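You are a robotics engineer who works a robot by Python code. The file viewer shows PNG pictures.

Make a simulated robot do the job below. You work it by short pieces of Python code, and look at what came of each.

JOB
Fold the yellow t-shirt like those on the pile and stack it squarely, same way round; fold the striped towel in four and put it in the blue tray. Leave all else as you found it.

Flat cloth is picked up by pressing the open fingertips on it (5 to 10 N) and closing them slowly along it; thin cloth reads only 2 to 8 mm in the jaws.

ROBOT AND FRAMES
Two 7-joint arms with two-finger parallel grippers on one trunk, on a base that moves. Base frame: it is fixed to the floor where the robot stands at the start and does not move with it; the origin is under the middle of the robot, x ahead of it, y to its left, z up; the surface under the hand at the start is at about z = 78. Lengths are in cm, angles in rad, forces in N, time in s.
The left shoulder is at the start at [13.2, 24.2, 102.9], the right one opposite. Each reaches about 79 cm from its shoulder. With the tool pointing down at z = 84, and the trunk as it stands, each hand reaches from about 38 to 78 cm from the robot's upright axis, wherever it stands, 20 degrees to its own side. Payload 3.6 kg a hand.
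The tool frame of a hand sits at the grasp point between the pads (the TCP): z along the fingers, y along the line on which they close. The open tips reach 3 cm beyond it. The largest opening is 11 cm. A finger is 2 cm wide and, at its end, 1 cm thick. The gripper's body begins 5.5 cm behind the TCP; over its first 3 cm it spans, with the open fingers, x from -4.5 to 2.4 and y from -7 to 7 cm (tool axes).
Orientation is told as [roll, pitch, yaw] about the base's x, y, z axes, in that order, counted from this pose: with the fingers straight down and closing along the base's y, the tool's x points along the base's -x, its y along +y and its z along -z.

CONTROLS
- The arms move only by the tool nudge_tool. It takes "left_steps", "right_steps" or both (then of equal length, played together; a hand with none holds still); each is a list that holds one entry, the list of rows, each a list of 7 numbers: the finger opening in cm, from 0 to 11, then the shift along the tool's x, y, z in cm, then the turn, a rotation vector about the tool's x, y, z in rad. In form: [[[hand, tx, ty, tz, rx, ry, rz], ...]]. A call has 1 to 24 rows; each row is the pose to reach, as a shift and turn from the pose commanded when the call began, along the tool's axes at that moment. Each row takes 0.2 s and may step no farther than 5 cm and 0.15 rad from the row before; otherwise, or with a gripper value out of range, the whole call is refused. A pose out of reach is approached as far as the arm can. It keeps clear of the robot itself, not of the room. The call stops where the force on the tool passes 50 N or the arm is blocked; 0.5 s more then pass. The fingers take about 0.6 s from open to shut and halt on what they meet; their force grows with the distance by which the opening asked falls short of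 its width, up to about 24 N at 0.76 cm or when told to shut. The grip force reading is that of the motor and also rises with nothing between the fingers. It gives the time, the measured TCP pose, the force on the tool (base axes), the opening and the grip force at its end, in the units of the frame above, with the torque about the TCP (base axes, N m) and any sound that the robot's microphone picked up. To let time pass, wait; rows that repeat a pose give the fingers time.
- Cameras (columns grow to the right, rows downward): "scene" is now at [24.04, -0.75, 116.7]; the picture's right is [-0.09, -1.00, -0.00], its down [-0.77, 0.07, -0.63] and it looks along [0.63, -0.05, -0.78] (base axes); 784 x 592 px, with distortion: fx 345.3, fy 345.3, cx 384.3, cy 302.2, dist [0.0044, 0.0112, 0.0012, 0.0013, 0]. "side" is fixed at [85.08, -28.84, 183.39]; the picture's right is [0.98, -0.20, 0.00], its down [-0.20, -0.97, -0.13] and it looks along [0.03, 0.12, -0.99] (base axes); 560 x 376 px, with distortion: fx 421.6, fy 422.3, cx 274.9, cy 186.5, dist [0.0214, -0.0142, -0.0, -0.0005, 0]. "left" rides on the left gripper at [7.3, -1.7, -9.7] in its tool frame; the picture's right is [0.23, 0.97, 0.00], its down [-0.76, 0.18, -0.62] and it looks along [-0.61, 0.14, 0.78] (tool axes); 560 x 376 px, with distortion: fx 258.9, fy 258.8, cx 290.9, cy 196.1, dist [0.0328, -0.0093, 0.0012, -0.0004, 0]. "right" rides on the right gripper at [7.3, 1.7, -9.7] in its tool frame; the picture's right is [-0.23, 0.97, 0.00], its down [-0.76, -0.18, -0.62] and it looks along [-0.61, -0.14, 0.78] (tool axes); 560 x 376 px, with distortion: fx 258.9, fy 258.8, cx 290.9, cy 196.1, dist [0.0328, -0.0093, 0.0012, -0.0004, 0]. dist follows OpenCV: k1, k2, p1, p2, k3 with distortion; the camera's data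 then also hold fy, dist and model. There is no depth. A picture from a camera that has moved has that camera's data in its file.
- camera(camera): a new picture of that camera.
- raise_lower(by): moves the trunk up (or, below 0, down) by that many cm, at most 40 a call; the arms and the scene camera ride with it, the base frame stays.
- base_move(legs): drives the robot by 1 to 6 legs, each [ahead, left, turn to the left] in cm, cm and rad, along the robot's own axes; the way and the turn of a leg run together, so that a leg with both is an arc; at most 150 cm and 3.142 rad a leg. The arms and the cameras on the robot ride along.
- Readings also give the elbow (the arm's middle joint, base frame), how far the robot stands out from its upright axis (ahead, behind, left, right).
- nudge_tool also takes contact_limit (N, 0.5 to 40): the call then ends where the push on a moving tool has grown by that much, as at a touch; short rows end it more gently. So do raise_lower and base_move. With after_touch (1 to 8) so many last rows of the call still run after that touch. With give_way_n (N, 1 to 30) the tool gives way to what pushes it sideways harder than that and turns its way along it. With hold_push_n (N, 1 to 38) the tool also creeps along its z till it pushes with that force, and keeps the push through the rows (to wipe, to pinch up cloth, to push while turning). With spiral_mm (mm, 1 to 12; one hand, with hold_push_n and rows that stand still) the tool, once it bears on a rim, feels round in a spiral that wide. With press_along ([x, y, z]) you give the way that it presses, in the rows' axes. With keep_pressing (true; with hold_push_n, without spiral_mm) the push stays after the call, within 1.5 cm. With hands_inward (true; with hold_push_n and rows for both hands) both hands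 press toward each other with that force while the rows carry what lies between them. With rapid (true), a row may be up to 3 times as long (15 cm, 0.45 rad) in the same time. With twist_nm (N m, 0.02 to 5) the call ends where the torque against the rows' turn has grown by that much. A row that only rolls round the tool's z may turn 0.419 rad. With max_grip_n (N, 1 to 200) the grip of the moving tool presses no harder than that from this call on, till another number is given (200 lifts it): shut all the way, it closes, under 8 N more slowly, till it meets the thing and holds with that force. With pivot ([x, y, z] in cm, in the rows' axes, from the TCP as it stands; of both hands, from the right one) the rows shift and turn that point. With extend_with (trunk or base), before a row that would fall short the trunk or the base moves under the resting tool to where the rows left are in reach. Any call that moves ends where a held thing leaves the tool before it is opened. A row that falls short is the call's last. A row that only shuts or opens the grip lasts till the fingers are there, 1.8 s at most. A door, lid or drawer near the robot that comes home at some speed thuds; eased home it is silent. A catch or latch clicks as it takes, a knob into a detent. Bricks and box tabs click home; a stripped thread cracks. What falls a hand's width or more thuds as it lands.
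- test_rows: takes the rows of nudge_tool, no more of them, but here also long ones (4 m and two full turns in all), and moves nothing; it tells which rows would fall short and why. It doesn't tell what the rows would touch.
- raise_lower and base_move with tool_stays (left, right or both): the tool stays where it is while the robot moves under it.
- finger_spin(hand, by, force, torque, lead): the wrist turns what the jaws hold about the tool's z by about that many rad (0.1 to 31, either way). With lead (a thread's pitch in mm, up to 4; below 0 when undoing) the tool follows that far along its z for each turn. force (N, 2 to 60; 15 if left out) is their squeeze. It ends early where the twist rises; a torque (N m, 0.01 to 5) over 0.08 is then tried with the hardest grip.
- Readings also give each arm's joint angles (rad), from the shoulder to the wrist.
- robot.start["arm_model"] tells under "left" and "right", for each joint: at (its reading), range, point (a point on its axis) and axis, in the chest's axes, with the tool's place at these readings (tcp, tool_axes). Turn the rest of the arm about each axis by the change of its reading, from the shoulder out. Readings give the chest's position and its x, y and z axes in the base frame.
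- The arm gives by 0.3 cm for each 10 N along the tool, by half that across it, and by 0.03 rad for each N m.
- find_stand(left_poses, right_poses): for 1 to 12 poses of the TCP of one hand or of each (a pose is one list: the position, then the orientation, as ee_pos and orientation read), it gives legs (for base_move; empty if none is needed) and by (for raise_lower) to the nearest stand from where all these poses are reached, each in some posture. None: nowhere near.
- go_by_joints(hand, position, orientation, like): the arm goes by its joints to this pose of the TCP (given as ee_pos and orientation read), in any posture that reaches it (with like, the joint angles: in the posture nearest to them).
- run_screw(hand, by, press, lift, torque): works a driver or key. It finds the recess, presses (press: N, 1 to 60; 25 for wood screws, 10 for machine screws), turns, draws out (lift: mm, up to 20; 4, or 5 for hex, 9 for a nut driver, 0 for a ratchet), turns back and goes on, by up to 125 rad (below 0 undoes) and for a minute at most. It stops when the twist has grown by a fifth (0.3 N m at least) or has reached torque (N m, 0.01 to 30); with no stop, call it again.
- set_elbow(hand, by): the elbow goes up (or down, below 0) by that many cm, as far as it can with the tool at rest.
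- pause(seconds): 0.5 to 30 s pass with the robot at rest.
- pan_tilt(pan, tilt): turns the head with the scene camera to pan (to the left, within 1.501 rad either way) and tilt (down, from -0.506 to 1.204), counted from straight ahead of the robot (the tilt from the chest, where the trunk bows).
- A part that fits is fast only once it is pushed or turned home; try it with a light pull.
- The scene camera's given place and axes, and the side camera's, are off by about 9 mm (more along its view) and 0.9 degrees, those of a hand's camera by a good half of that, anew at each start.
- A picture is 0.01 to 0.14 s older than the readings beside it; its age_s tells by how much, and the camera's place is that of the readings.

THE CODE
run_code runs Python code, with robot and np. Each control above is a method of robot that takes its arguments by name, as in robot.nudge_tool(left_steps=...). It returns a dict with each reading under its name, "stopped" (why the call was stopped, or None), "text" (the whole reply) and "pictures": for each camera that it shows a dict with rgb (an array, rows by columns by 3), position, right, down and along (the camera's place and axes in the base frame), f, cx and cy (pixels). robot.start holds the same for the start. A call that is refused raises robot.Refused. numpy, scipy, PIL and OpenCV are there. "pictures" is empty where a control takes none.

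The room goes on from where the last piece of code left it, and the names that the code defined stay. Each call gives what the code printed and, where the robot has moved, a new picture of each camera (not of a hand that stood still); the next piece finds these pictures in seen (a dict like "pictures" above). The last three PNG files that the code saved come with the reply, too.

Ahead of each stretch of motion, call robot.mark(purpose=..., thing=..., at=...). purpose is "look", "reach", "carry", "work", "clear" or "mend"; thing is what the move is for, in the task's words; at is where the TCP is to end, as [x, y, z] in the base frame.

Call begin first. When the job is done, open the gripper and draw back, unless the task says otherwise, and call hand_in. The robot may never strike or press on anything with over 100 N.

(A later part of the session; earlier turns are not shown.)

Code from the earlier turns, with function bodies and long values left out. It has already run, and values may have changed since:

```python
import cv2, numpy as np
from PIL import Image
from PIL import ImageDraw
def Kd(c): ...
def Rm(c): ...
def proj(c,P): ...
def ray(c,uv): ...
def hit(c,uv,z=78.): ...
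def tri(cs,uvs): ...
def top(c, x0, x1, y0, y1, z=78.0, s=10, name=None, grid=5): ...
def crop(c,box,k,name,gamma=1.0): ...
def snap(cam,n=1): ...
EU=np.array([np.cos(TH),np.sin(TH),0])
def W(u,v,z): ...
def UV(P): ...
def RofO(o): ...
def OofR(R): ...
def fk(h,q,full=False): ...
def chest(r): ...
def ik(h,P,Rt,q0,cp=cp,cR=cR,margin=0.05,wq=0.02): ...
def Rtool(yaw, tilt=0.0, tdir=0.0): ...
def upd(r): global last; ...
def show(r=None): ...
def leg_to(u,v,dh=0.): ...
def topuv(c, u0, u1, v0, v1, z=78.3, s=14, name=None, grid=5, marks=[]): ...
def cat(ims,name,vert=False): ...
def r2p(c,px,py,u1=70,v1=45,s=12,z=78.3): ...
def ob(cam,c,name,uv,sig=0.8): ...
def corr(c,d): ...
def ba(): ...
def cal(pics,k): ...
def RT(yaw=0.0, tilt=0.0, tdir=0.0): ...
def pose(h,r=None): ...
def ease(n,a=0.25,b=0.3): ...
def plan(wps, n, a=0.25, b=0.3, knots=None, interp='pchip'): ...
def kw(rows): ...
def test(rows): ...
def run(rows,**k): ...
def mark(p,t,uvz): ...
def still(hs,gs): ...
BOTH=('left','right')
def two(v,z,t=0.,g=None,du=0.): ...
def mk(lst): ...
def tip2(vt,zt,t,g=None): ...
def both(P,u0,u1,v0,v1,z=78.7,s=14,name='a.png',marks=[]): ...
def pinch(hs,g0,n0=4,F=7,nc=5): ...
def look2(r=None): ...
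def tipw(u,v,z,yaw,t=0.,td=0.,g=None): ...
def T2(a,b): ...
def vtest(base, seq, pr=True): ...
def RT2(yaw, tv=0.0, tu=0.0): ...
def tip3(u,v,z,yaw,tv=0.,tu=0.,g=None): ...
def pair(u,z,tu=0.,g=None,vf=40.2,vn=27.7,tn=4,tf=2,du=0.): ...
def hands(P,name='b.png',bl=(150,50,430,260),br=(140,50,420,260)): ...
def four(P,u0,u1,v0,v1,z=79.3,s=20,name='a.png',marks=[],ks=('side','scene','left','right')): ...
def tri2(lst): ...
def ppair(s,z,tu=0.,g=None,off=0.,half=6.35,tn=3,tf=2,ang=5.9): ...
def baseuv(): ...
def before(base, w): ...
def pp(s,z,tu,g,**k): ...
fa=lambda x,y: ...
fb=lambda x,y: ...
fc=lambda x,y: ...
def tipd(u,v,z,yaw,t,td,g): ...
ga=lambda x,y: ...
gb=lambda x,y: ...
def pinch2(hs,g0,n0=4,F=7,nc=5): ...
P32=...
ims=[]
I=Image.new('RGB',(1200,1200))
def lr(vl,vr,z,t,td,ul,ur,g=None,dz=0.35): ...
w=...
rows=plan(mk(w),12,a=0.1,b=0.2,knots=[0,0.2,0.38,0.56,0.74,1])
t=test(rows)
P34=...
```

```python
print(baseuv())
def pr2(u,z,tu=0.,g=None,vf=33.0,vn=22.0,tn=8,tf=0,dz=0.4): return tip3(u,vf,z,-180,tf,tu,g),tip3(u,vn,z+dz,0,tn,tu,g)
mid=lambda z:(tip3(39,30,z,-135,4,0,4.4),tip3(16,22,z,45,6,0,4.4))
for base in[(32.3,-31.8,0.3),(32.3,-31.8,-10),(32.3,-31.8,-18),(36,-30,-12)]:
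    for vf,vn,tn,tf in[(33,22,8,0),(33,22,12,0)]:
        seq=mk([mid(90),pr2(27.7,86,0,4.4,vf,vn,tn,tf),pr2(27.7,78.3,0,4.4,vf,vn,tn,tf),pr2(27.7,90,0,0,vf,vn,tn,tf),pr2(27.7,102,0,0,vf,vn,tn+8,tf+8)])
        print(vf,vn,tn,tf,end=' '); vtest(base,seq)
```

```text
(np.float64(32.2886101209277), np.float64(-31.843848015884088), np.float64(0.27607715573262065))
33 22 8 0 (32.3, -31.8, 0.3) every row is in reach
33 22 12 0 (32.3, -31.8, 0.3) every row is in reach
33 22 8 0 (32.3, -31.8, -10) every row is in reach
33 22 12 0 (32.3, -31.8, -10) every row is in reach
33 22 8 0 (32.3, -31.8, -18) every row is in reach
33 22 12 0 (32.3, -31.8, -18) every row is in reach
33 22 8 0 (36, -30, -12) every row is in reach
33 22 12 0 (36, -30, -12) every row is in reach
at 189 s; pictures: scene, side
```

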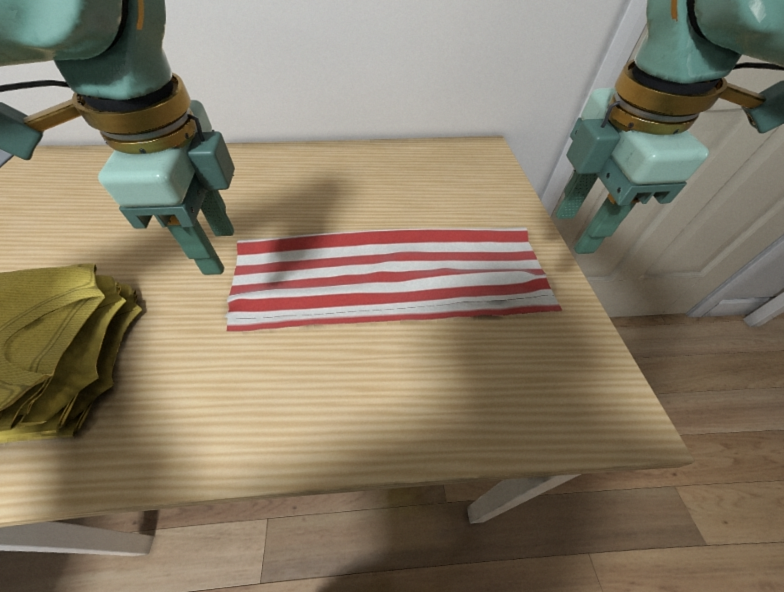

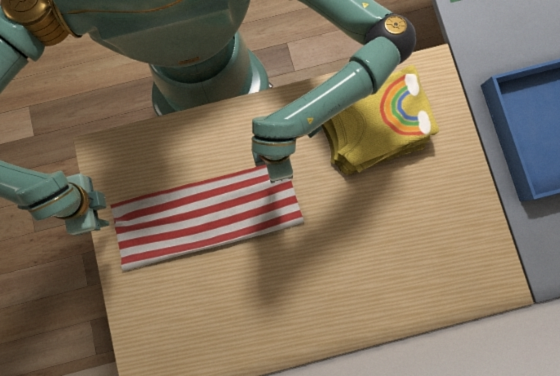

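```python
def hitu(c,px,u):
    D=ray(c,np.array([px],float))[0]; p=np.array(c['position']); t=(u-UV(p)[0][0])/(D@EU); return UV(p+t*D)[0].round(2)
cR=cal(P34,'right'); cL=cal(P34,'left')
print('R low corner',UV(hit(cR,np.array([[326.5,62.1]]),78.25)).round(2),'white corner',UV(hit(cR,np.array([[297.5,71.6]]),78.4)).round(2),'fold',UV(hit(cR,np.array([[146,104]]),78.6)).round(2))
print('R apex',hitu(cR,(272.7,94.5),5.3))
print('L low corner',UV(hit(cL,np.array([[262.3,55.1]]),78.25)).round(2),'white corner',UV(hit(cL,np.array([[290.3,51.9]]),78.4)).round(2),'fold',UV(hit(cL,np.array([[451,84]]),78.6)).round(2))
print('L apex',hitu(cL,(298,66.5),50.3))
ims=[Image.fromarray(P34['left']['rgb']).crop((250,40,350,110)).resize((900,630),Image.BICUBIC),Image.fromarray(P34['right']['rgb']).crop((235,50,335,120)).resize((900,630),Image.BICUBIC)]
cat(ims,'a.png')
ims=[Image.fromarray(P34['scene']['rgb']).crop((215,270,315,340)).resize((900,630),Image.BICUBIC),Image.fromarray(P34['scene']['rgb']).crop((470,250,570,320)).resize((900,630),Image.BICUBIC)]
cat(ims,'b.png')
```

```text
R low corner [[ 5.25 19.01 78.25]] white corner [[ 5.4  21.47 78.4 ]] fold [[ 5.14 35.62 78.6 ]]
R apex [ 5.3  23.05 83.49]
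L low corner [[50.11 18.66 78.25]] white corner [[50.84 20.79 78.4 ]] fold [[51.4  34.99 78.6 ]]
L apex [50.3  21.42 80.13]
at 189 s; pictures: a.png, b.png
```

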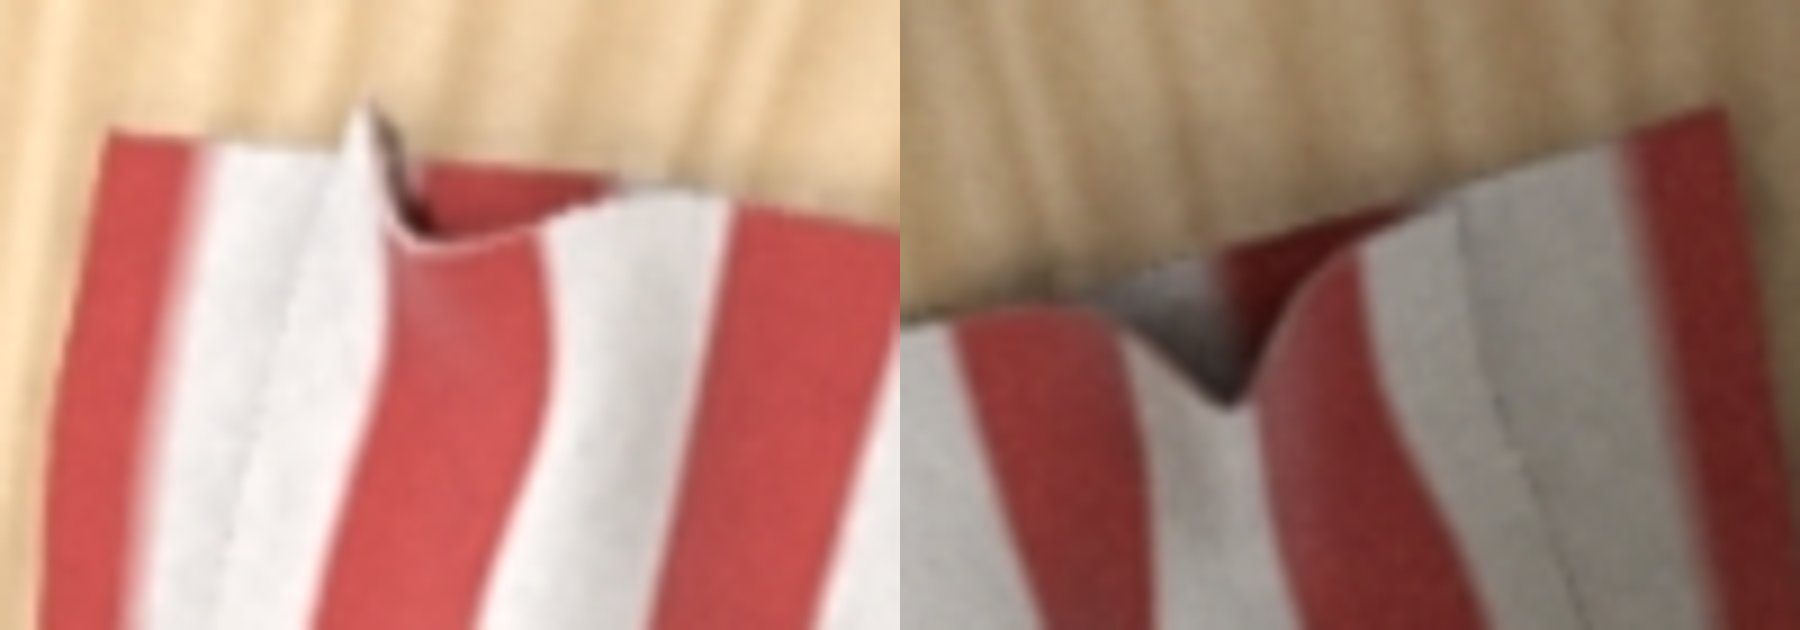

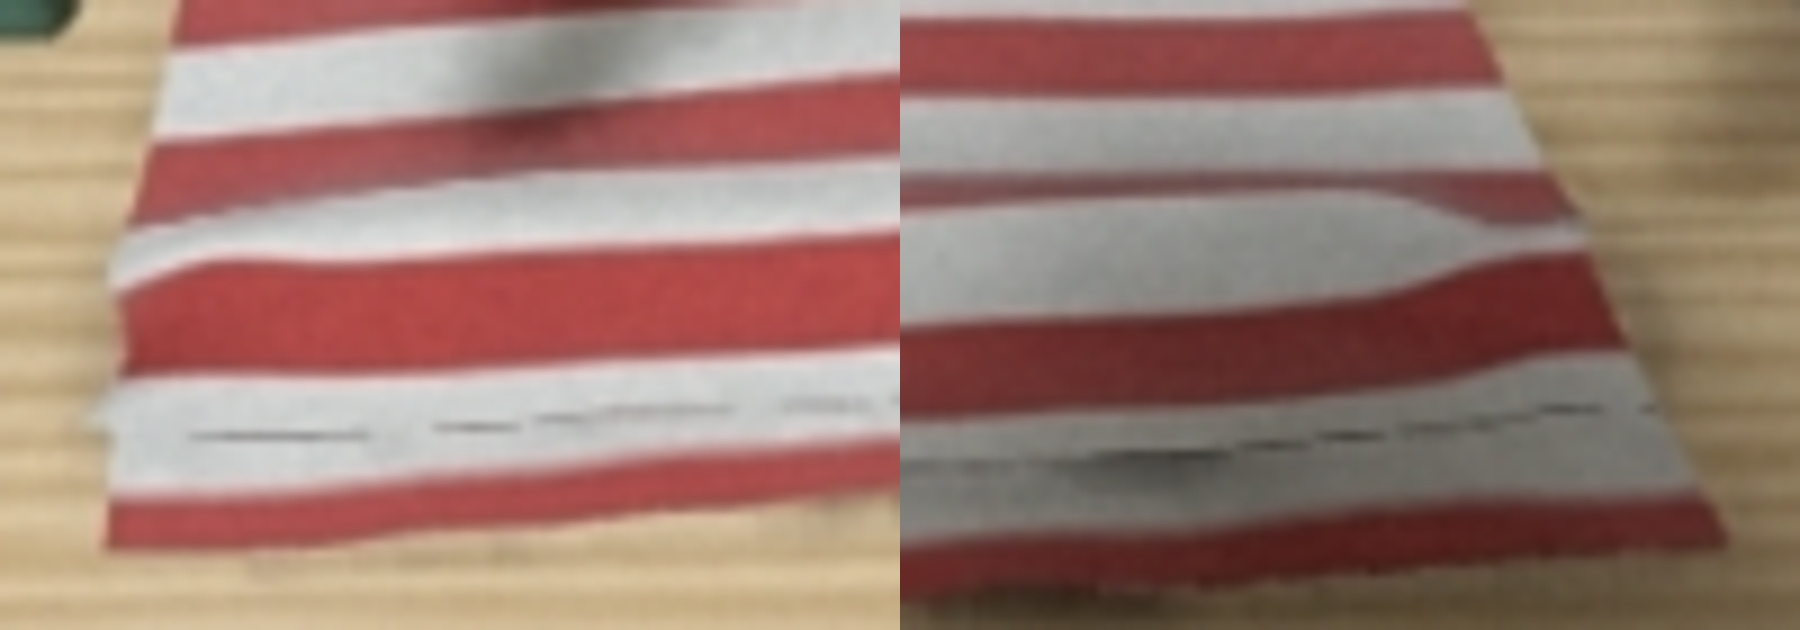

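```python
def st(vl,vr,gap,ul=49.2,ur=7.4): return tipd(ul,vl-2.3,78.2+0.15+gap,-90,-3,0,4.6),tipd(ur,vr-2.3,78.6+0.15+gap,90,-3,0,4.6)
w=[st(25.9,27.9,3.6,48.8),st(24.9,26.9,0.9),st(23.6,25.4,0.33),st(21.6,23.2,0.3),st(19.6,21.0,0.33),st(19.2,20.4,2.0,48.8,7.8),
   (tip3(46,19.5,85,-100,0,0,4.6),tip3(10,18.8,85,80,0,0,4.6))]
rows=plan(mk(w),16,a=0.15,b=0.15,knots=[0,0.22,0.34,0.43,0.55,0.67,0.8,1])
t=test(rows)
if 'every' in t:
    mark('work','smooth the striped towel',w[4][0][0])
    run(rows); show()
    P35=look2(); both(P35,-3,58,8,44,z=78.5,s=16)
    hands(P35,bl=(150,0,430,210),br=(140,0,420,210))
```

```text
every row is in reach
["left joints allow a turn about the tool's z of: [3.665, -3.491]", "right joints allow a turn about the tool's z of: [3.142, -3.84]"]
t 193.2 stopped: None
  left uvz [45.96 19.47 88.11] o [0.0, 0.004, 3.023] F [0.2, 0.3, 0.0] open 4.6 grip 0.1 q [1.955, 0.63, -1.518, 1.892, 2.318, -2.014, 0.185] elb [ 72.   8. 105.]
  right uvz [ 9.97 18.77 88.04] o [-0.002, 0.0, -0.12] F [0.0, -0.1, -0.1] open 4.62 grip 0.0 q [1.885, 0.887, -1.429, 1.993, 2.337, -2.096, 0.435] elb [-14.   4. 103.]
  base uv [ 32.3 -31.8] hd 0.005 out [57.0, 30.0, 46.0, 53.0]
at 193 s; pictures: scene, right, left, side, a.png, b.png
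```

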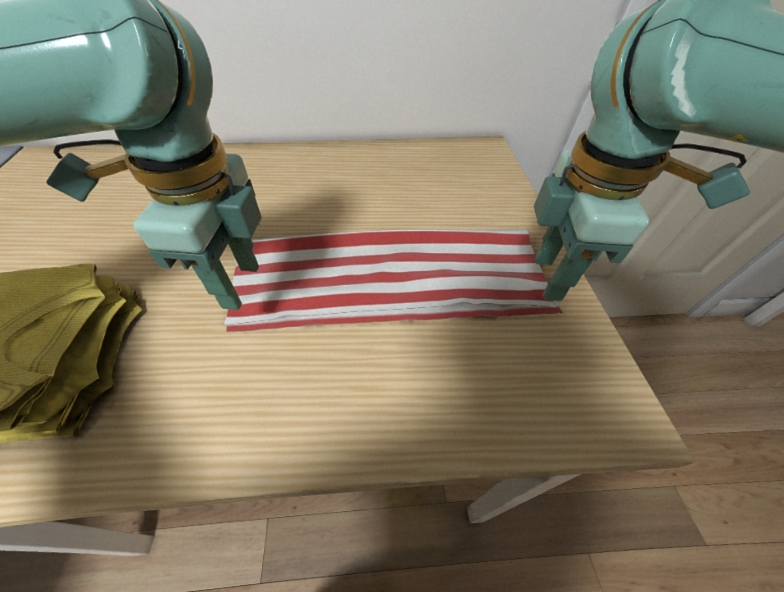

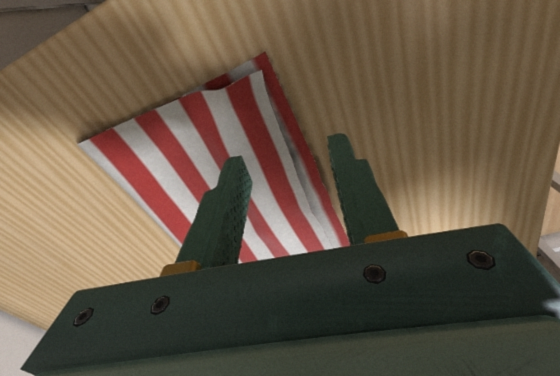

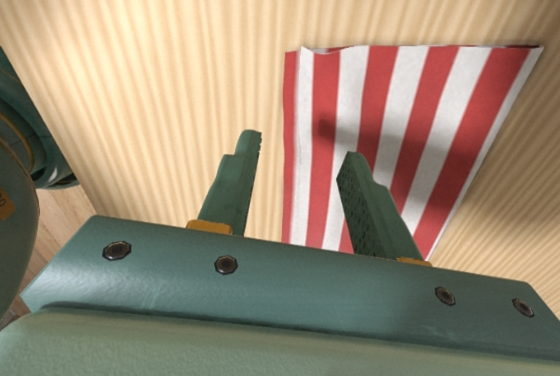

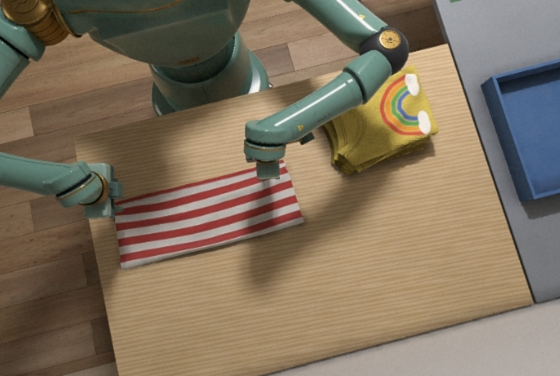

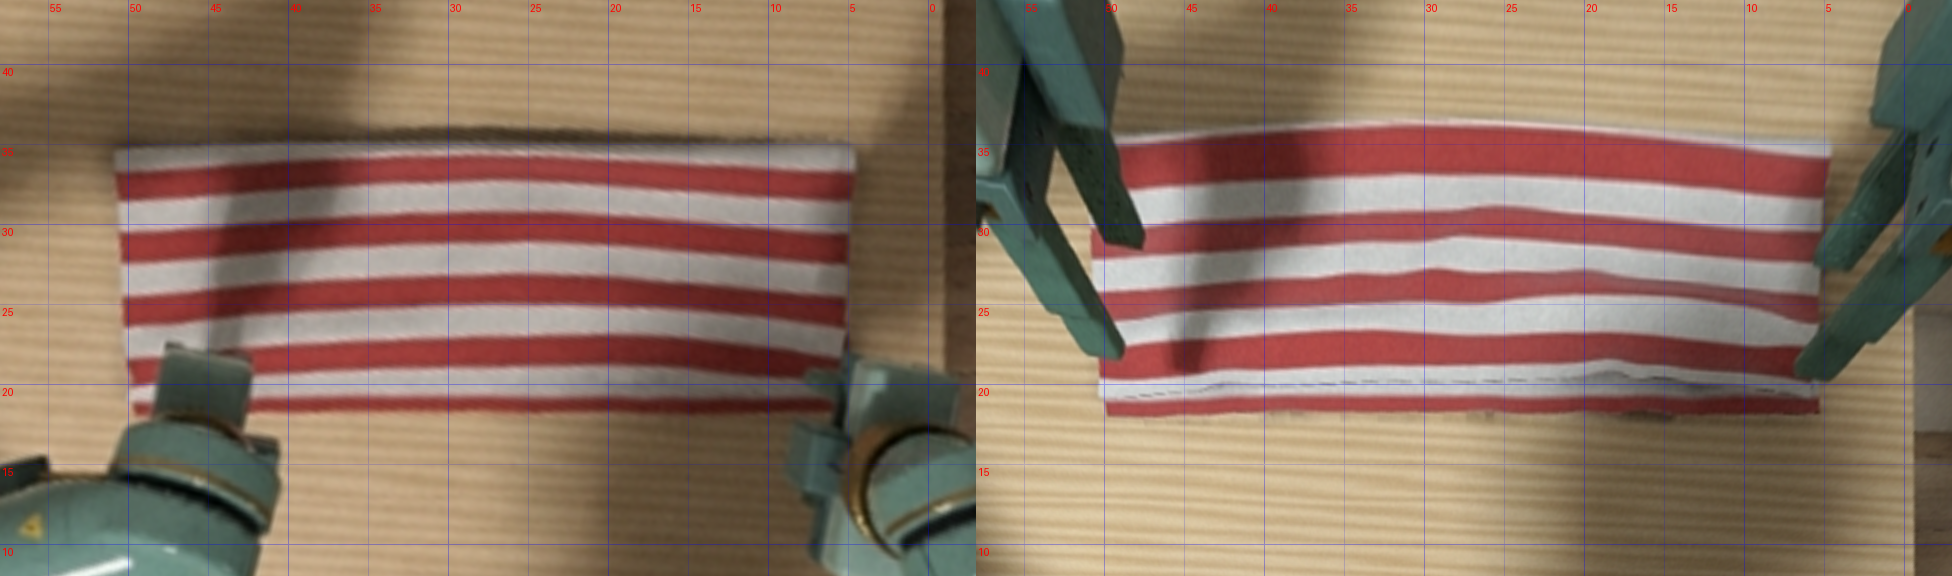

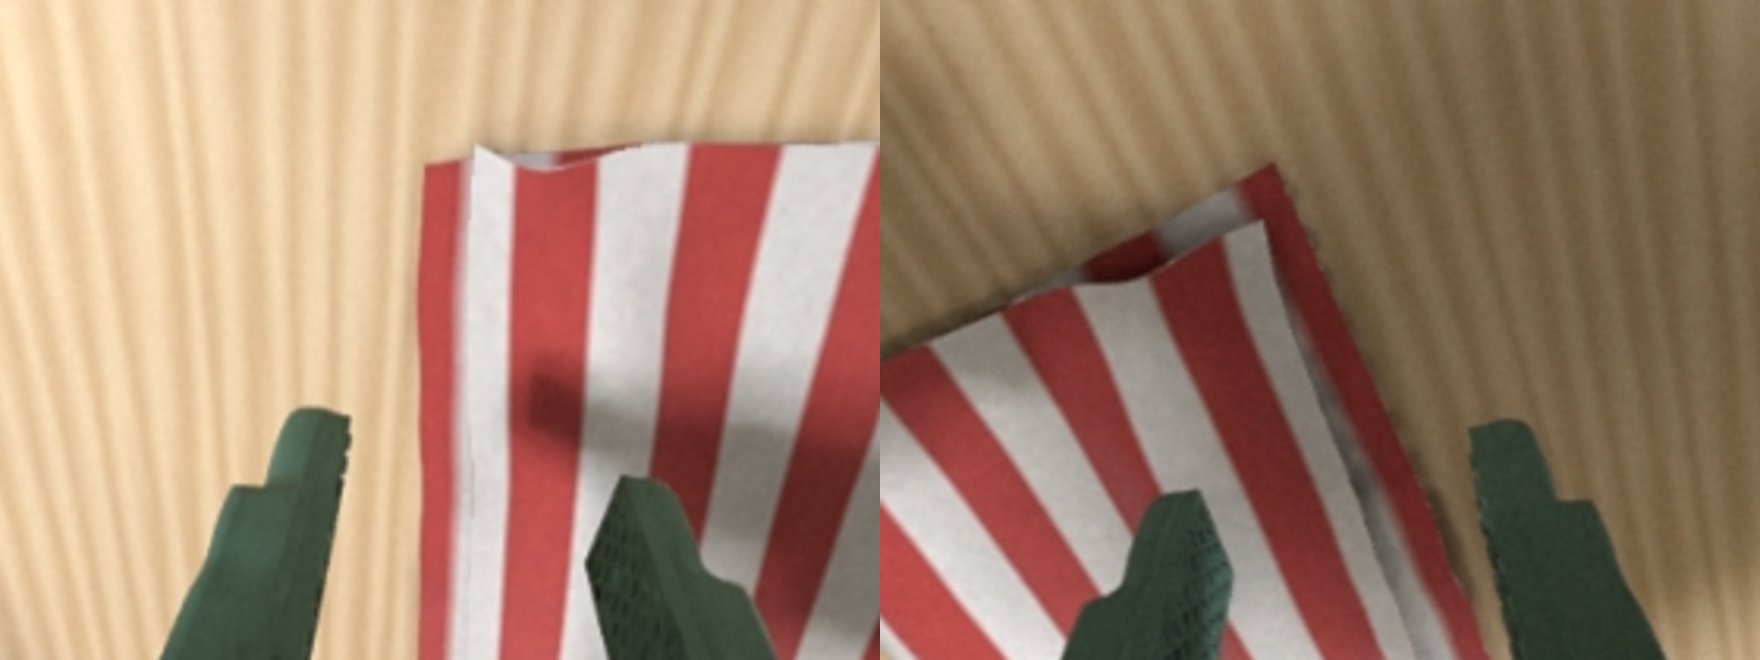

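```python
def pr2(z,g=None,uf=28.0,un=27.7,vf=33.1,vn=22.3,tn=9,tf=-1,tu=0.,dz=0.4): return tip3(uf,vf,z,-180,tf,tu,g),tip3(un,vn,z+dz,0,tn,tu,g)
w=[(tip3(37,28,86.5,-140,0,0,4.5),tip3(18,20,86.5,40,5,0,4.5)),(tip3(29.2,32.7,83.5,-176,-1,0,4.4),tip3(26.6,22.0,83.8,4,8.5,0,4.4)),pr2(80.0,4.4)]
rows=plan(mk(w),15,a=0.2,b=0.35)
t=test(rows)
if 'every' in t:
    mark('reach','striped towel',w[-1][0][0])
    run(rows); show()
    P36=look2(); four(P36,0,56,12,42,z=78.5,s=16,marks=[(28,33.1),(27.7,22.3)])
```

```text
every row is in reach
["left joints allow a turn about the tool's z of: [1.222, -4.712]", "right joints allow a turn about the tool's z of: [1.571, -5.411]"]
t 196.5 stopped: None
  left uvz [28.   33.15 83.01] o [0.004, -0.017, 1.623] F [0.0, 0.1, 0.2] open 4.3 grip 0.0 q [1.759, -0.26, -1.173, 0.545, 1.855, -2.082, -1.688] elb [ 46.  11. 100.]
  right uvz [27.72 21.92 83.39] o [0.004, -0.154, -1.52] F [0.1, 0.4, -0.3] open 4.32 grip 0.0 q [1.99, 0.356, -1.714, 1.775, 2.009, -1.707, 1.962] elb [ -0.  12. 106.]
  base uv [ 32.3 -31.8] hd 0.005 out [75.0, 30.0, 31.0, 38.0]
at 197 s; pictures: scene, right, left, side, a.png
```

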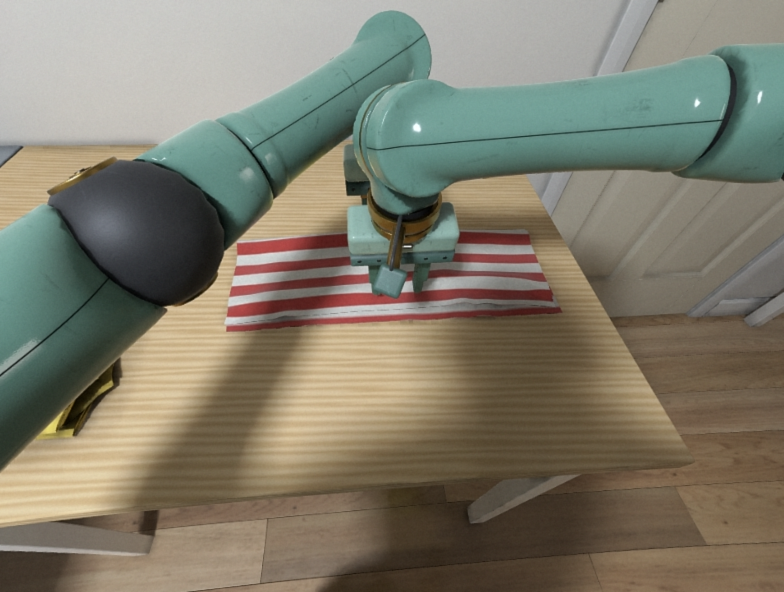

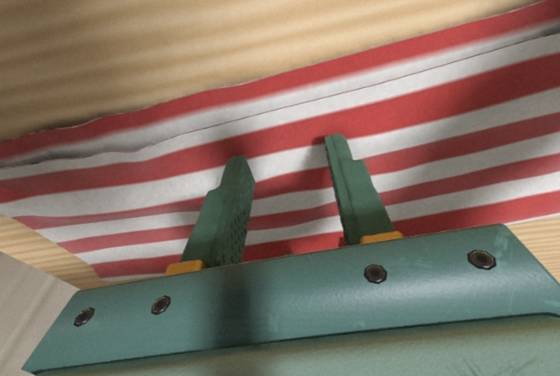

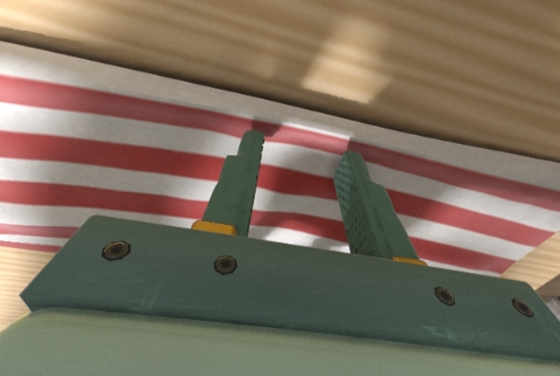

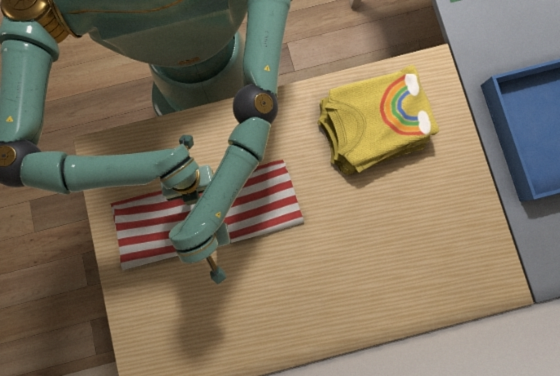

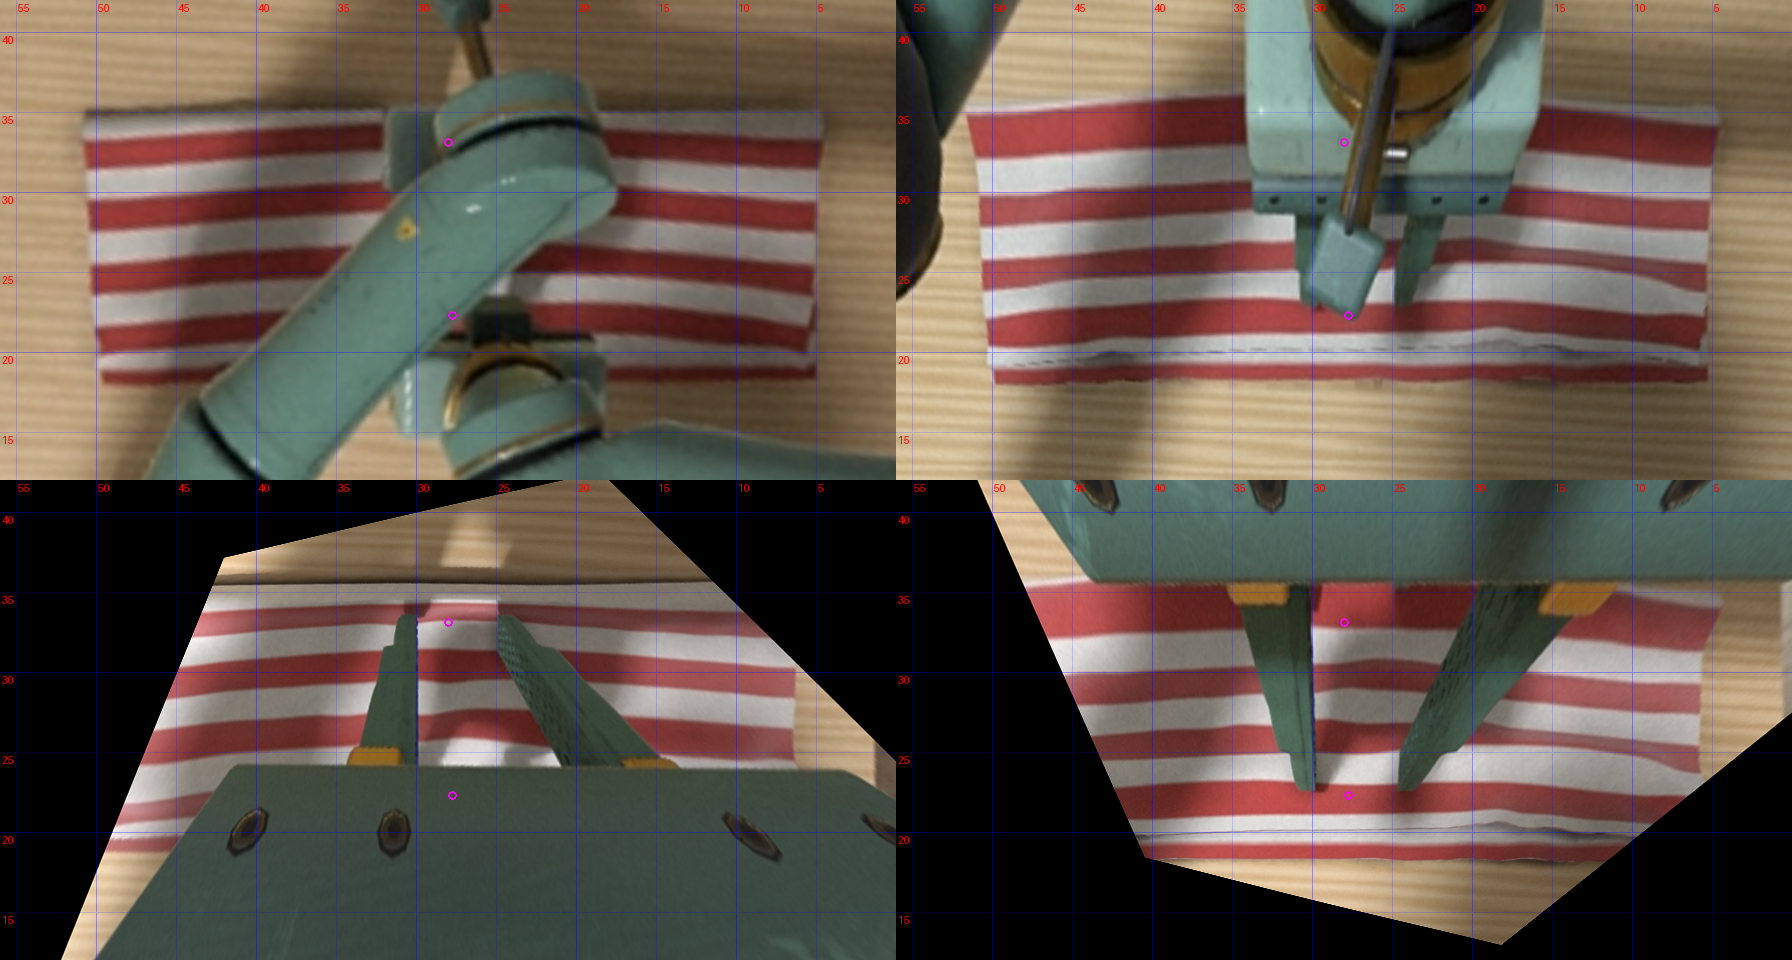

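```python
c=cal(P36,'scene')
I=Image.fromarray(c['rgb']).crop((350,250,450,320)).resize((1200,840),Image.BICUBIC); d=ImageDraw.Draw(I)
p,R=pose('right')
for sy in(-1,1):
    for sx in(-1,1):
        for off in(2.16,3.16):
            q=proj(c,p+3*R[:,2]+sy*off*R[:,1]+sx*R[:,0])[0]; x,y=(q[0]-350+.5)*12,(q[1]-250+.5)*12; d.ellipse([x-4,y-4,x+4,y+4],outline=(255,255,0))
I.save('a.png')
cat([topuv(cal(P36,k),u0,u1,16,38,z=78.4,s=36,grid=1) for k in('side','scene') for u0,u1 in((46,54),(2,10))],'b.png')
```

```text
at 197 s; pictures: a.png, b.png
```

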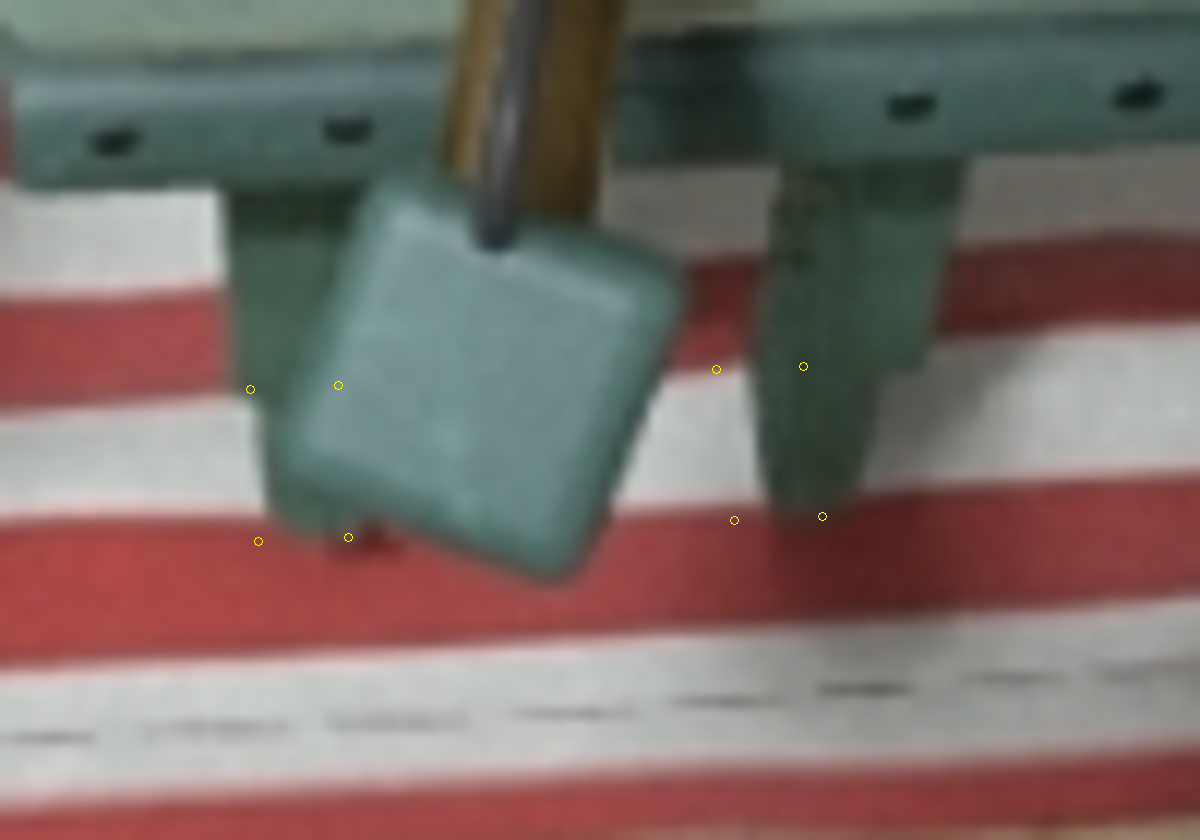

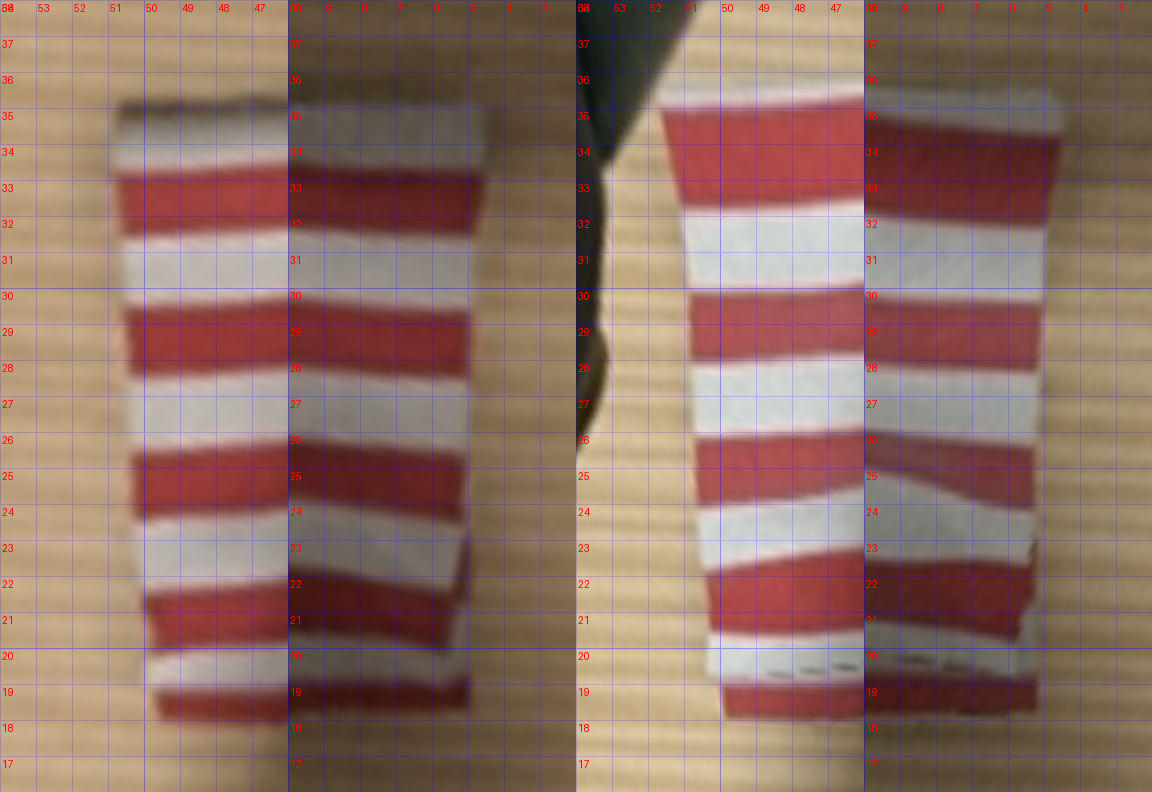

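```python
w=[pr2(79.0,4.3,uf=28.1,un=28.05,vf=33.2,vn=22.2)]
rows=plan(mk(w),3,a=0.2,b=0.3)
mark('reach','striped towel',pr2(78.2,4.3,uf=28.1,un=28.05,vf=33.2,vn=22.2)[0][0])
run(rows); r=pinch(BOTH,4.3,n0=4,F=7); show()
P37=look2(); hands(P37)
```

```text
["left joints allow a turn about the tool's z of: [1.222, -4.712]", "right joints allow a turn about the tool's z of: [1.571, -5.411]"]
["left joints allow a turn about the tool's z of: [1.222, -4.712]", "right joints allow a turn about the tool's z of: [1.571, -5.411]"]
t 200.8 stopped: None
  left uvz [28.15 33.17 81.09] o [-0.002, -0.014, 1.63] F [1.5, 1.8, 7.3] open 0.16 grip 17.6 q [1.728, -0.267, -1.185, 0.522, 1.806, -2.03, -1.721] elb [46. 10. 99.]
  right uvz [28.09 21.9  81.54] o [0.0, -0.159, -1.517] F [1.4, -1.5, 4.2] open 0.25 grip 23.6 q [1.953, 0.34, -1.73, 1.765, 1.953, -1.684, 1.958] elb [  0.  12. 104.]
  base uv [ 32.3 -31.8] hd 0.005 out [75.0, 30.0, 31.0, 38.0]
at 201 s; pictures: scene, right, left, side, b.png
```

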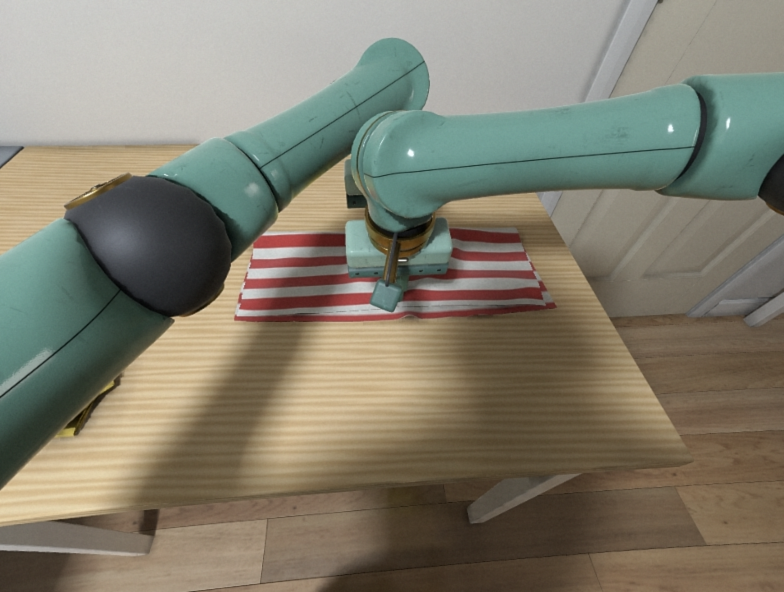

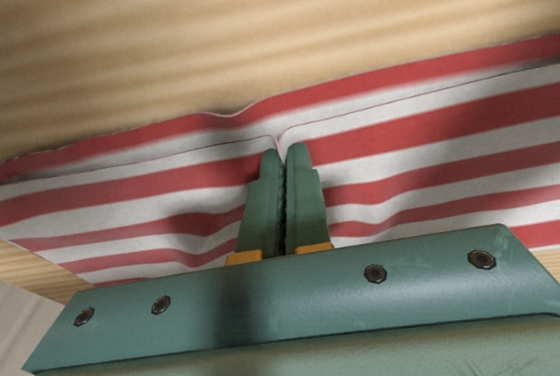

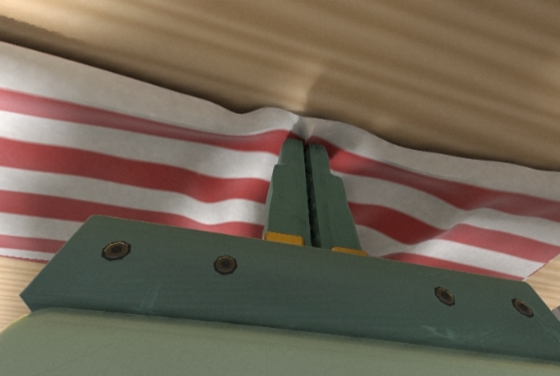

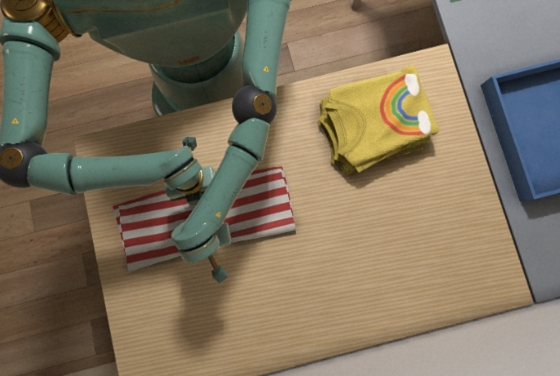

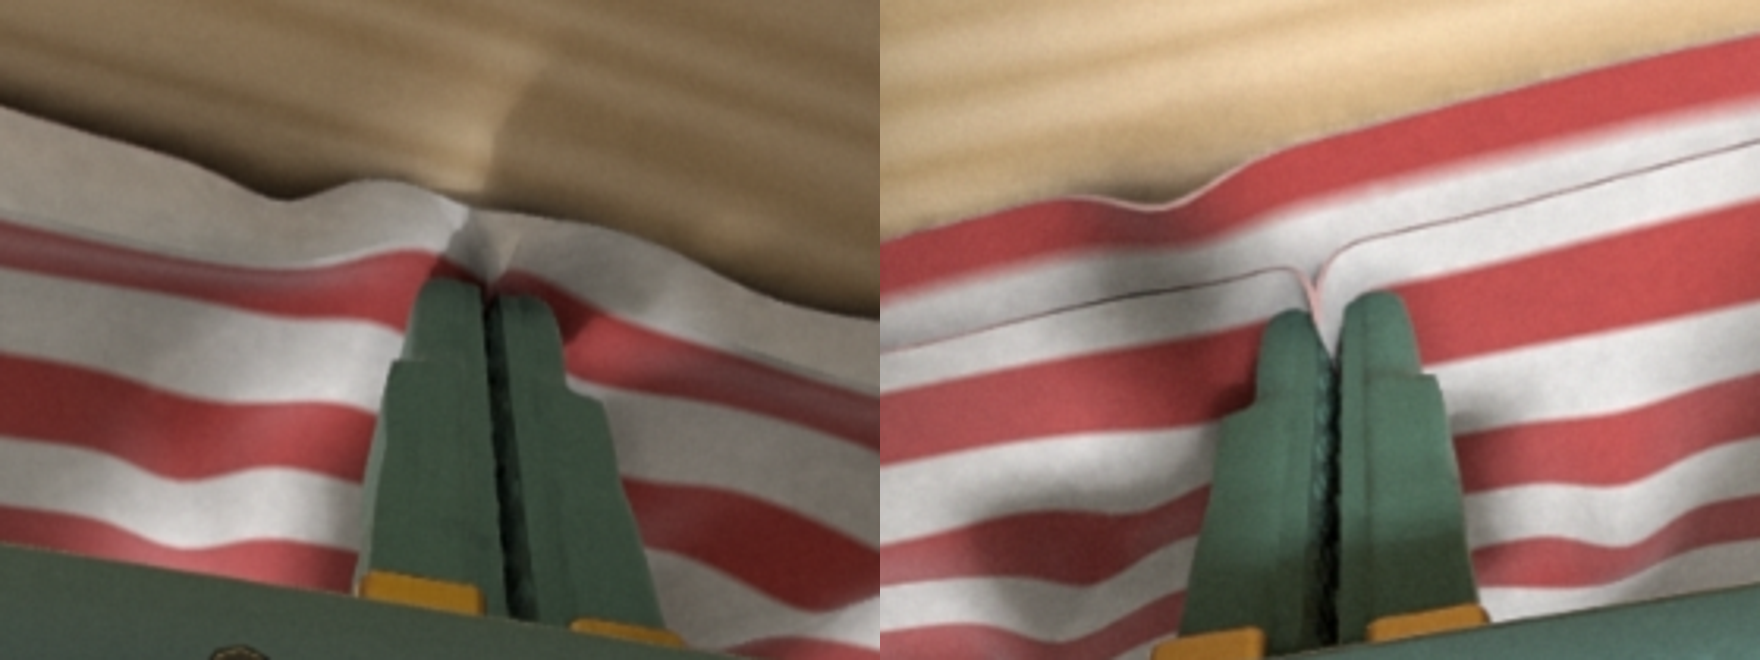

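```python
four(P37,0,56,12,42,z=78.5,s=16)
cat([topuv(cal(P37,k),u0,u1,16,38,z=78.4,s=36,grid=1) for k in('side','scene') for u0,u1 in((44,54),(2,12))],'b.png')
ims=[Image.fromarray(P37['left']['rgb']).crop((240,80,360,180)).resize((840,700),Image.BICUBIC),Image.fromarray(P37['right']['rgb']).crop((200,90,320,190)).resize((840,700),Image.BICUBIC)]
cat(ims,'c.png')
print(r['text'])
```

```text
time_s: 200.8
left_ee_pos: [69.63, -24.27, 81.09]
left_orientation: [-0.002, -0.014, 1.63]
left_force: [1.5, 1.8, 7.3]
left_mean force: [0.65, 0.8, 4.13]
left_wrist_torque: [0.01, -0.04, 0.0]
left_opening: 0.16
left_grasp_force: 17.6
left_joint angles: [1.728, -0.267, -1.185, 0.522, 1.806, -2.03, -1.721]
left_elbow: [85.7, -0.51, 99.29]
right_ee_pos: [68.95, -13.02, 81.54]
right_orientation: [0.0, -0.159, -1.517]
right_force: [1.4, -1.5, 4.2]
right_mean force: [0.44, -0.04, 5.11]
right_wrist_torque: [-0.04, 0.0, 0.01]
right_opening: 0.25
right_grasp_force: 23.6
right_joint angles: [1.953, 0.34, -1.73, 1.765, 1.953, -1.684, 1.958]
right_elbow: [40.7, -4.5, 104.39]
left joints allow a turn about the tool's z of: [1.222, -4.712]
right joints allow a turn about the tool's z of: [1.571, -5.411]
trunk travel left (down, up): [-14.9, 61.4]
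robot x, y, heading: [70.19, 40.87, -1.511]
stands out: [75.0, 30.0, 31.0, 38.0]
chest position: [70.55, 29.68, 103.56]
chest axes: [[0.0579, -0.9478, -0.3136], [0.9981, 0.0611, -0.0002], [0.0193, -0.313, 0.9496]]
head pan, tilt: [-0.087, 0.89]
at 201 s; pictures: a.png, b.png, c.png
```

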